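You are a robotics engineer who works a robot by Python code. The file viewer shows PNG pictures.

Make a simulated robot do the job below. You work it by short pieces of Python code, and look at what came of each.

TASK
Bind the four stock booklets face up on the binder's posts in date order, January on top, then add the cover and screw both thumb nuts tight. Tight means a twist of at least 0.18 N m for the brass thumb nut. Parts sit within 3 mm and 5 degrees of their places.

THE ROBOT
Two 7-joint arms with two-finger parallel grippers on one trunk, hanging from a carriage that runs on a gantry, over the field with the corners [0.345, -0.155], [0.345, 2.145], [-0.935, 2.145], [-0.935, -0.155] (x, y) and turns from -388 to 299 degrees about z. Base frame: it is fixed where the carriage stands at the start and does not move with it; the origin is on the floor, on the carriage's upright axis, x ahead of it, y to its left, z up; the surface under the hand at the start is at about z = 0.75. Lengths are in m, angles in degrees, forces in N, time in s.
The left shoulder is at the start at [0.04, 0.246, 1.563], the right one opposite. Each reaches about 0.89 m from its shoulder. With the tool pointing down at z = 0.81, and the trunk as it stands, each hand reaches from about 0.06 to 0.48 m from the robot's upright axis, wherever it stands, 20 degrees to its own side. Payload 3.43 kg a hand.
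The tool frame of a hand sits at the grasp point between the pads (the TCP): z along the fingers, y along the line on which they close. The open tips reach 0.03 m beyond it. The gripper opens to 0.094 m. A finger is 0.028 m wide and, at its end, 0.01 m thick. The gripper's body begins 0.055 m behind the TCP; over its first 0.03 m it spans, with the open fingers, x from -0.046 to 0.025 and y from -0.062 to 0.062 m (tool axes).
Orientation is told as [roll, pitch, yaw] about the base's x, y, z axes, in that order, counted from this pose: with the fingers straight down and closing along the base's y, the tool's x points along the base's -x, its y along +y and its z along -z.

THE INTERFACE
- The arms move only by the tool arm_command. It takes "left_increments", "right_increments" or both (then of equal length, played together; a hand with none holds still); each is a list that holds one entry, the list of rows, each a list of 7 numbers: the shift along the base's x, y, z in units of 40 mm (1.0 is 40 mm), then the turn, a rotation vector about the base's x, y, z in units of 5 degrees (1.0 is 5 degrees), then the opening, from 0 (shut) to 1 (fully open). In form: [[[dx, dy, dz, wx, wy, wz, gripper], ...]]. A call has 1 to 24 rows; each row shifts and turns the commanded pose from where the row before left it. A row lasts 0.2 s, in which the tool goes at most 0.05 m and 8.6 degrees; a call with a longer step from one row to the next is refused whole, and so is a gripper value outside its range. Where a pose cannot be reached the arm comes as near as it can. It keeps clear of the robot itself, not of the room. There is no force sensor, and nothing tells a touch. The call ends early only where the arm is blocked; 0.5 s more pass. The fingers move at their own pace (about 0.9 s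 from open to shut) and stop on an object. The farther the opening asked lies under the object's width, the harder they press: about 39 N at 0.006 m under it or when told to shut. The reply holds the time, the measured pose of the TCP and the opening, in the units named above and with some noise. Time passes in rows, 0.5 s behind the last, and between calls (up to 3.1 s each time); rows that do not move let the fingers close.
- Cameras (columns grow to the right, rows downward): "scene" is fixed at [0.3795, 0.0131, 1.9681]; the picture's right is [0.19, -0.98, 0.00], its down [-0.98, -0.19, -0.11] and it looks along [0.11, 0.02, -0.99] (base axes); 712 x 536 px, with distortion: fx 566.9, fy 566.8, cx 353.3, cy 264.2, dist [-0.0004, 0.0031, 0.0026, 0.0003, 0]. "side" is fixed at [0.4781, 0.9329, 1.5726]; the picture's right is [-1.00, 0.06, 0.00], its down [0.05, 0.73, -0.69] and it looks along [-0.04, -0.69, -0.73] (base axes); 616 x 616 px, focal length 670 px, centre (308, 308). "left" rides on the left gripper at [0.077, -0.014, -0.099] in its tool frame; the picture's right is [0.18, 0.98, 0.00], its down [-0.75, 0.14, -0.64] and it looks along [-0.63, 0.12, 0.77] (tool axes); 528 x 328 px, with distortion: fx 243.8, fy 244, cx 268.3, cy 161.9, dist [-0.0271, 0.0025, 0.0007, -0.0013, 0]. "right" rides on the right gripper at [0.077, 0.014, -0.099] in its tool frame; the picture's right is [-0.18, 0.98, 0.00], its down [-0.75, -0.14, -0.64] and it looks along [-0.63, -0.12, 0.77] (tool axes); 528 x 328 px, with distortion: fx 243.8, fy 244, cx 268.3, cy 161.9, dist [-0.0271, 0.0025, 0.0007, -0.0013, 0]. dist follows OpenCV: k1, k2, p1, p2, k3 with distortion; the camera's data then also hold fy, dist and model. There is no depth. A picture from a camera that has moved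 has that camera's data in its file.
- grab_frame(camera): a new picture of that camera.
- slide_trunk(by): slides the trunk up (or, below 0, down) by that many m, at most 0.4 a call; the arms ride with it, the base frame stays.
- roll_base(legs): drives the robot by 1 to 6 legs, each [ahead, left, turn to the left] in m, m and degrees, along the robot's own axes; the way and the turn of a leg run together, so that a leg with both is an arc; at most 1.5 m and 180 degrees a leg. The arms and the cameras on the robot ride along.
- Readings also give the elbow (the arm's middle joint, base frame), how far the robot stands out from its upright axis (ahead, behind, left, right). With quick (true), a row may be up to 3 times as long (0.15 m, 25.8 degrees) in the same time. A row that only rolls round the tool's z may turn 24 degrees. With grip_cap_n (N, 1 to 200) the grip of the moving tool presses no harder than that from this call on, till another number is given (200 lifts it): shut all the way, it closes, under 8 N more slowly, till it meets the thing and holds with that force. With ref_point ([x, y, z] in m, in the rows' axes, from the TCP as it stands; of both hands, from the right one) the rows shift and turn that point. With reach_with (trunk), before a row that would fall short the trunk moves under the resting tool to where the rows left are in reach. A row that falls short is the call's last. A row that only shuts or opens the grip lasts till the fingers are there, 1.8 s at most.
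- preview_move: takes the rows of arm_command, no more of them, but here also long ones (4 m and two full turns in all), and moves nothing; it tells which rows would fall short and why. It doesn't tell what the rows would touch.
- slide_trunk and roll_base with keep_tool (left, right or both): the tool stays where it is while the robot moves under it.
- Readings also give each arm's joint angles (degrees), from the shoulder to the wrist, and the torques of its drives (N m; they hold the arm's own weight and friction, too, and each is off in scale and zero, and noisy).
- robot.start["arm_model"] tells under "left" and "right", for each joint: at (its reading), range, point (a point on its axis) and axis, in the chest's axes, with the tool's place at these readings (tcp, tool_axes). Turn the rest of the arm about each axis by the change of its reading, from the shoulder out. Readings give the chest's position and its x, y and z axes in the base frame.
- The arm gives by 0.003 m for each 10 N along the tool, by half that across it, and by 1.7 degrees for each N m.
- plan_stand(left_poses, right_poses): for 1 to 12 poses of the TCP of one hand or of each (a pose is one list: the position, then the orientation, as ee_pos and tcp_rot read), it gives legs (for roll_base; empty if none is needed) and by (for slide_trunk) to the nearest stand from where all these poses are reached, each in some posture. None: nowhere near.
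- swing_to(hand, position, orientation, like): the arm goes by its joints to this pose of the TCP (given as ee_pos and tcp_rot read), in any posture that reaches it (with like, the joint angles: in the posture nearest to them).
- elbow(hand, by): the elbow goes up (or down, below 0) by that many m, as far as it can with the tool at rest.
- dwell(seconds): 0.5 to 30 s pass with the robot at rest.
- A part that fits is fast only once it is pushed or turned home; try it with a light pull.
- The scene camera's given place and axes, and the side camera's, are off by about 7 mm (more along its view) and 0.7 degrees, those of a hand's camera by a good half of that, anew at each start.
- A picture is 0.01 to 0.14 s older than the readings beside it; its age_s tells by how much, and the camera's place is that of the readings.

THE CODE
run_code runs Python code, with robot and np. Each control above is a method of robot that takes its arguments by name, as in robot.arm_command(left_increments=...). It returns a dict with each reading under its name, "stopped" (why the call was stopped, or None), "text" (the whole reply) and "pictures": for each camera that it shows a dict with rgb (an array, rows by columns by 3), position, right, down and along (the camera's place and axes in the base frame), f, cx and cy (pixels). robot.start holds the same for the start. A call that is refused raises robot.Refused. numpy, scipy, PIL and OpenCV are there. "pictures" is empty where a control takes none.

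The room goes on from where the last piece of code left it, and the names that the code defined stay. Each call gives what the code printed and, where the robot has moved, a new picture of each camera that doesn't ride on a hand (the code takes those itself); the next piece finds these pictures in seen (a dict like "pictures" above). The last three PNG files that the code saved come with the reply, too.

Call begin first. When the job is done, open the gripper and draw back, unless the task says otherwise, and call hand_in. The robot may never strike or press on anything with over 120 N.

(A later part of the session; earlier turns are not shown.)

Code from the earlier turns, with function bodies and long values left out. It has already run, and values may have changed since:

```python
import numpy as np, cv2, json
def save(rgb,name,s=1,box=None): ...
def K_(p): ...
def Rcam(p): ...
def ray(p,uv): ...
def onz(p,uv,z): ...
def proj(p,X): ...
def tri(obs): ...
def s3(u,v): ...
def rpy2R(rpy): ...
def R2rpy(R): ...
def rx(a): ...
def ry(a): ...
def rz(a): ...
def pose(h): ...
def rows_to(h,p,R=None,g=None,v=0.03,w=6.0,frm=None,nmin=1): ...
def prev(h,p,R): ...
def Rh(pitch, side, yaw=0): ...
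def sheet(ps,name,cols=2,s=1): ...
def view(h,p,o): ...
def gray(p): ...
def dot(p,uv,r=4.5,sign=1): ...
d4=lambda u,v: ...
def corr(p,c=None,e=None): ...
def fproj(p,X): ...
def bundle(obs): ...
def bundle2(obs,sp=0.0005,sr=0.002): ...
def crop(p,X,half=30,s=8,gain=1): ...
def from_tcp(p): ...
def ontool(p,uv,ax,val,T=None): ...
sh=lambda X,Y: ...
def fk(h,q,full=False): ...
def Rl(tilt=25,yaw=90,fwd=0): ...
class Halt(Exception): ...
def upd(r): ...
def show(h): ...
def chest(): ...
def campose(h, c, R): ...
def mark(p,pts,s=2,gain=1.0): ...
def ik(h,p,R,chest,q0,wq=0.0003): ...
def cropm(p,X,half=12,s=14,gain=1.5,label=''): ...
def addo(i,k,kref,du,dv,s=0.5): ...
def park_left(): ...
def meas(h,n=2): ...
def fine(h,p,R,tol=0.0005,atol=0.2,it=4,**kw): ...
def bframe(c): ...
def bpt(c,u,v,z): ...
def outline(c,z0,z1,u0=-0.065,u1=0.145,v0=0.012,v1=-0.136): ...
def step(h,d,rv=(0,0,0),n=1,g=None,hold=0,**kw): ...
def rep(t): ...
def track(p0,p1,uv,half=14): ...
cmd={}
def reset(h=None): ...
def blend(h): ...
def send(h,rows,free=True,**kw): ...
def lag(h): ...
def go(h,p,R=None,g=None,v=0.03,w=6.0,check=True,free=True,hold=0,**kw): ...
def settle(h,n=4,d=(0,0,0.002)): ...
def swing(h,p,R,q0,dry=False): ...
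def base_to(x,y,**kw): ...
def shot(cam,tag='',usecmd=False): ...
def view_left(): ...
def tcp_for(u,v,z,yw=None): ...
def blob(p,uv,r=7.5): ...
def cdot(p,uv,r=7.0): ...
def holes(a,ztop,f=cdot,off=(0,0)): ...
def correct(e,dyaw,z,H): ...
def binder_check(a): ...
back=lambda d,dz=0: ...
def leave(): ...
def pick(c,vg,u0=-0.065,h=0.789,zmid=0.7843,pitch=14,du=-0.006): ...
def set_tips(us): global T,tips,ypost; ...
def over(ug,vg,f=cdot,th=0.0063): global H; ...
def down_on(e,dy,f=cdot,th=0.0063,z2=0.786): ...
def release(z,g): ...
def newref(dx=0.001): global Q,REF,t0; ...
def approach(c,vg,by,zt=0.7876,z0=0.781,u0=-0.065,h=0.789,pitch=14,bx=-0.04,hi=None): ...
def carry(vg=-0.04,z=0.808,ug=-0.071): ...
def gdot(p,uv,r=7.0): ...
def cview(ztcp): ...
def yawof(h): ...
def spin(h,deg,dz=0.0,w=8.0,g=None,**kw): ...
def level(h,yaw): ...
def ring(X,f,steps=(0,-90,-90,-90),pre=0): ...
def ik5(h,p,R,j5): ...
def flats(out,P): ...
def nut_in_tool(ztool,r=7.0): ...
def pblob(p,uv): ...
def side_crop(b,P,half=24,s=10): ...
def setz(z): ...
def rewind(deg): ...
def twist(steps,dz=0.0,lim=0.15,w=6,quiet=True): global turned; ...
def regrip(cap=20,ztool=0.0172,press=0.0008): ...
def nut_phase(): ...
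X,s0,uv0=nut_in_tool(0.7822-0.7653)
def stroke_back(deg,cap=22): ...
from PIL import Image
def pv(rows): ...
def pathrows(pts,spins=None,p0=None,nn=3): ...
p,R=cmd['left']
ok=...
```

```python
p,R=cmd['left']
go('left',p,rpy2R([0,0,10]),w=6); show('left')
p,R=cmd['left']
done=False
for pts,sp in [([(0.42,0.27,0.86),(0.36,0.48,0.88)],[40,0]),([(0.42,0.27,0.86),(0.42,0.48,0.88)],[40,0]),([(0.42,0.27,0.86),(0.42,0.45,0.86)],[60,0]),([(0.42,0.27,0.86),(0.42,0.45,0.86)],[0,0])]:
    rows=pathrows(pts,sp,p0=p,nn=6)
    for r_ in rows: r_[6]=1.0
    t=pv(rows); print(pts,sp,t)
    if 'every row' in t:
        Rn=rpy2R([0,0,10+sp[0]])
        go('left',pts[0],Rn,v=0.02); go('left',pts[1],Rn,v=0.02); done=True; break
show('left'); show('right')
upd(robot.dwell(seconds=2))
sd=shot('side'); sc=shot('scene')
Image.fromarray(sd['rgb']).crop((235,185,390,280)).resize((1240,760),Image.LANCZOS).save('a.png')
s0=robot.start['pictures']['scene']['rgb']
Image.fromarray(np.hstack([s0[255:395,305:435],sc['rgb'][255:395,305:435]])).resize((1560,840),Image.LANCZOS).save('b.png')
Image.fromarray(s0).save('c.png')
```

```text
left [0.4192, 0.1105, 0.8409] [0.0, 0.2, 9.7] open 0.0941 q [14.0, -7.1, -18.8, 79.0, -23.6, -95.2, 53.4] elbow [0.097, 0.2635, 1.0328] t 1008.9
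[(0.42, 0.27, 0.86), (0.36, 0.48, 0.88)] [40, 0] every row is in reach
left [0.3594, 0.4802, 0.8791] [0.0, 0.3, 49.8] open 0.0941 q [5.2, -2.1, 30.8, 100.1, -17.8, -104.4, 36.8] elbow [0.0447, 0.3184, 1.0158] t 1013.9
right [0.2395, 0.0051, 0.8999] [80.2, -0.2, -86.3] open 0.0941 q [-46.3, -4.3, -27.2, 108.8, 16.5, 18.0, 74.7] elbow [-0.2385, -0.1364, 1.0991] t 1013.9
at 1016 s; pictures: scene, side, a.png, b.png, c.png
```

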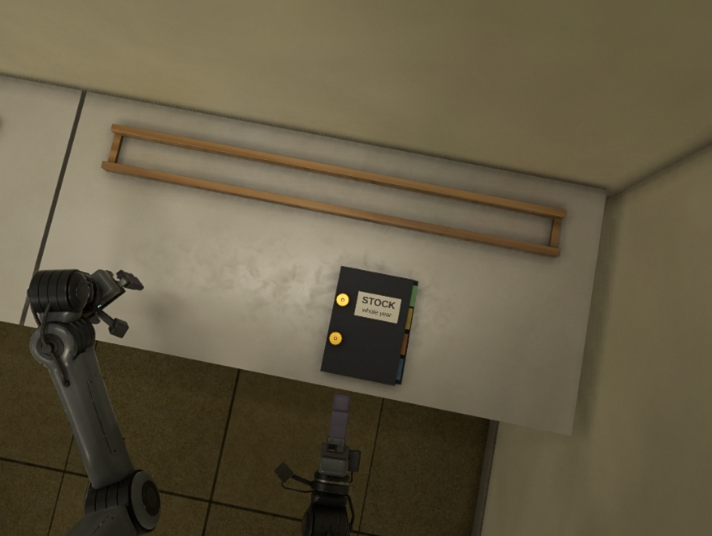

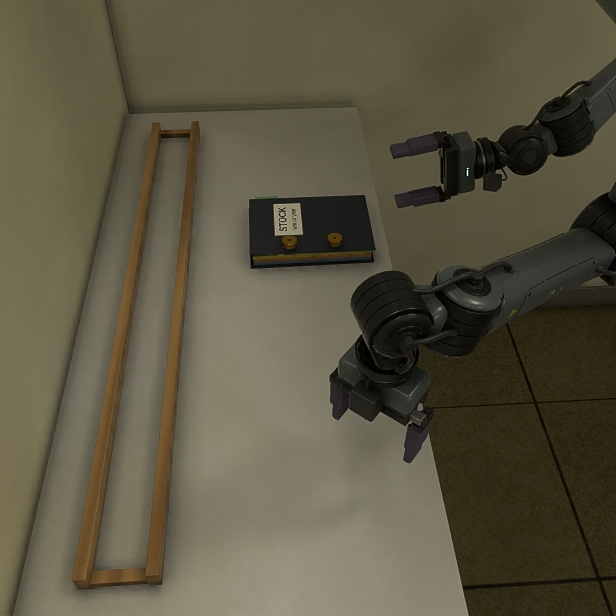

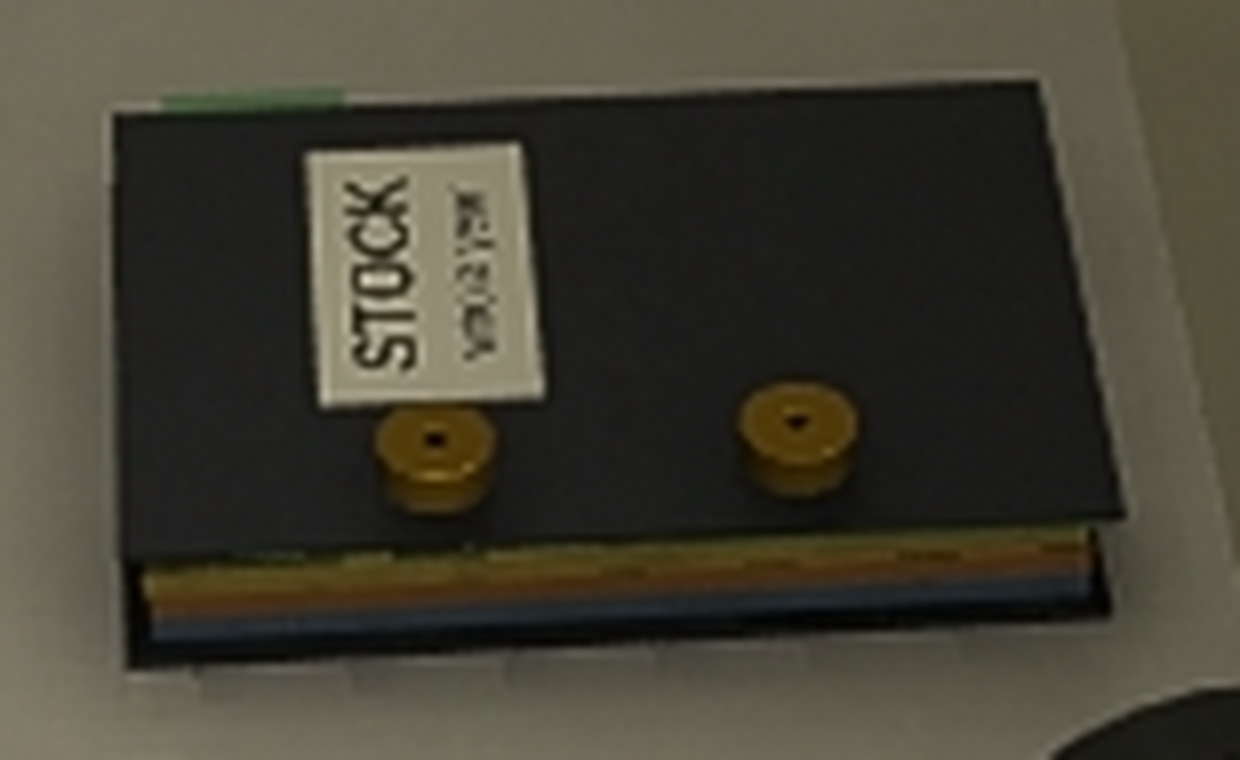

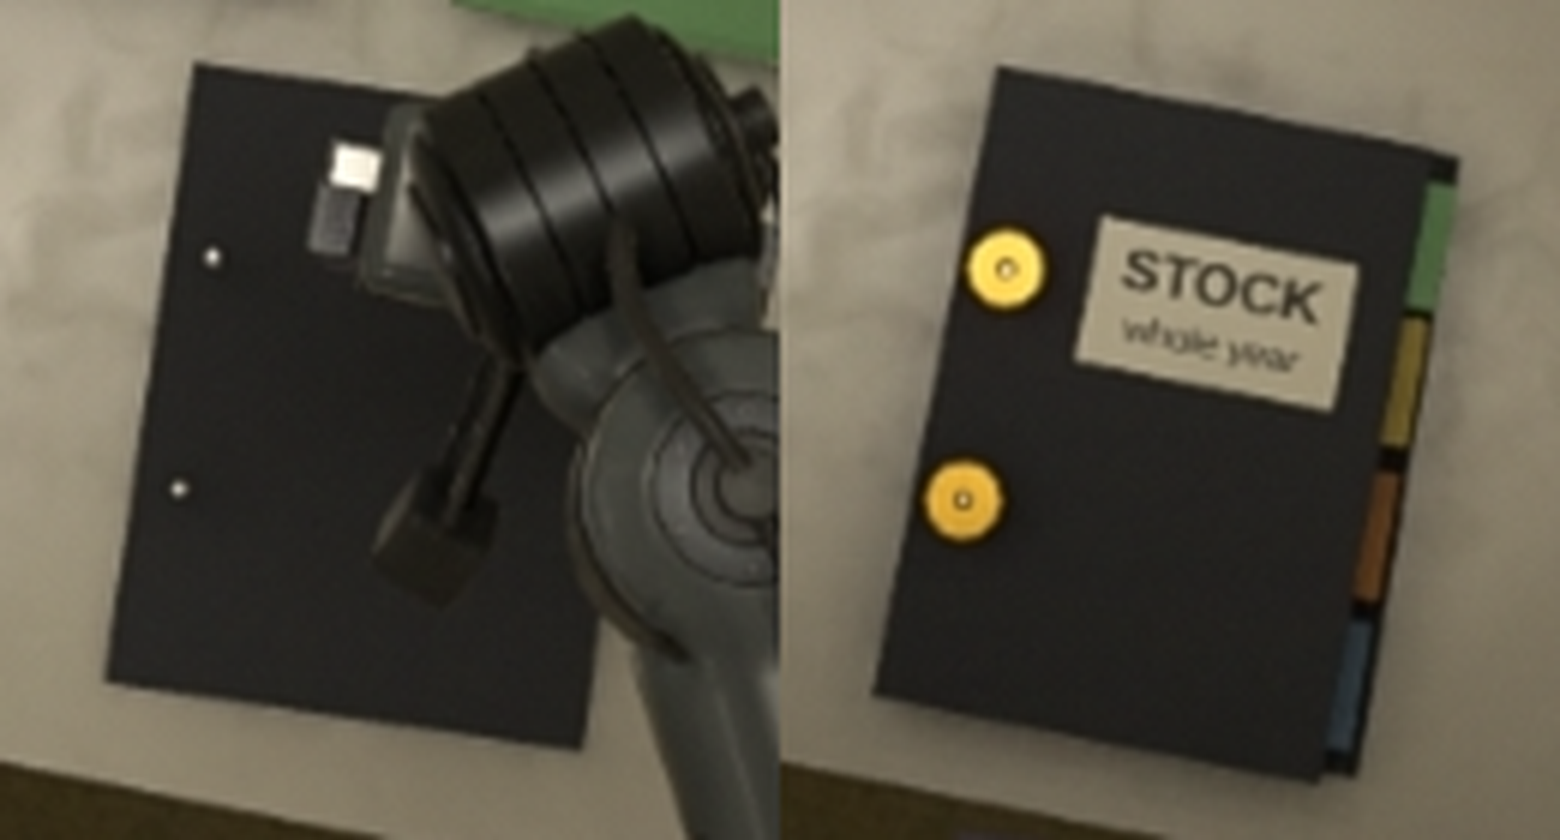

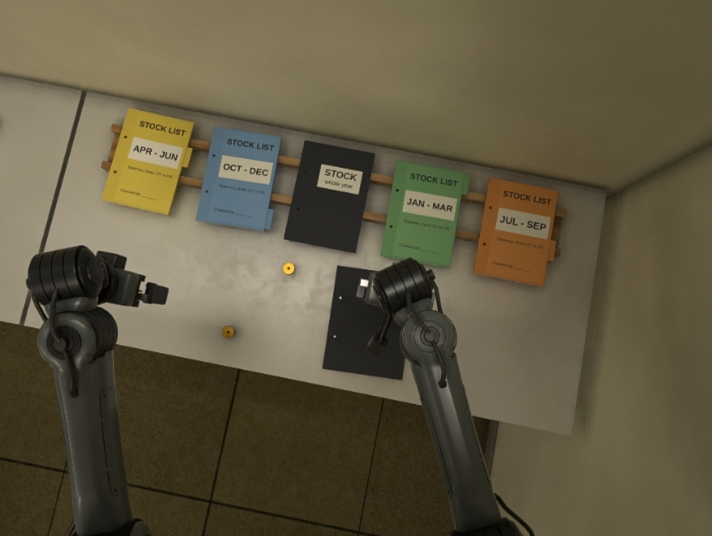

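```python
r=robot.slide_trunk(by=0.12); upd(r); print(r['stopped']); upd(robot.dwell(seconds=2)); show('left'); show('right')
```

```text
None
left [0.3597, 0.4803, 0.9999] [0.1, 0.2, 49.8] open 0.0941 q [5.2, -2.1, 30.8, 100.1, -18.2, -104.4, 37.1] elbow [0.0436, 0.3179, 1.1376] t 1019.9
right [0.2389, 0.0067, 1.0198] [80.2, -0.2, -86.3] open 0.0941 q [-46.0, -3.7, -27.9, 108.8, 17.6, 17.9, 75.2] elbow [-0.2367, -0.142, 1.2176] t 1019.9
at 1020 s; pictures: scene, side
```

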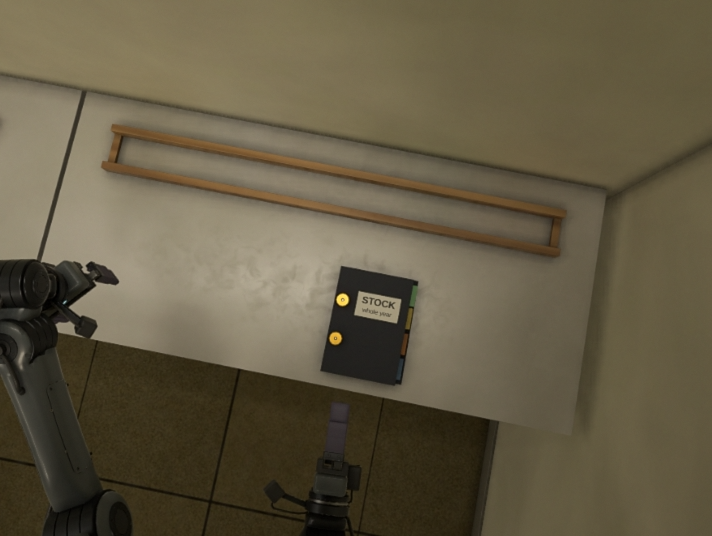

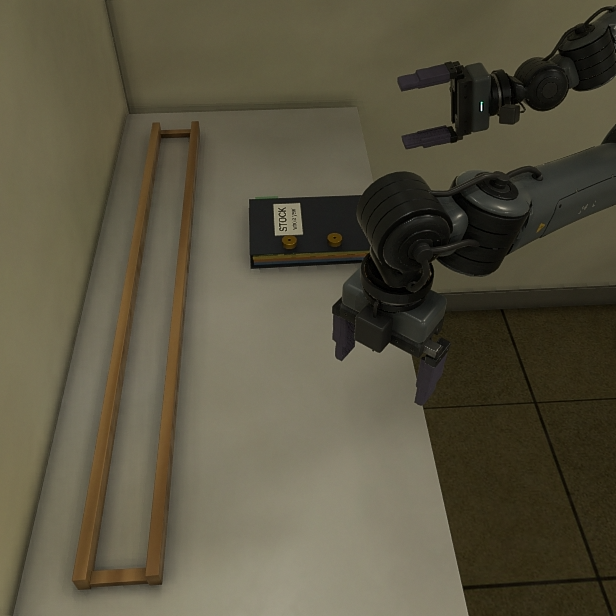

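Request:
hand_in()

```text
Handed in.
```

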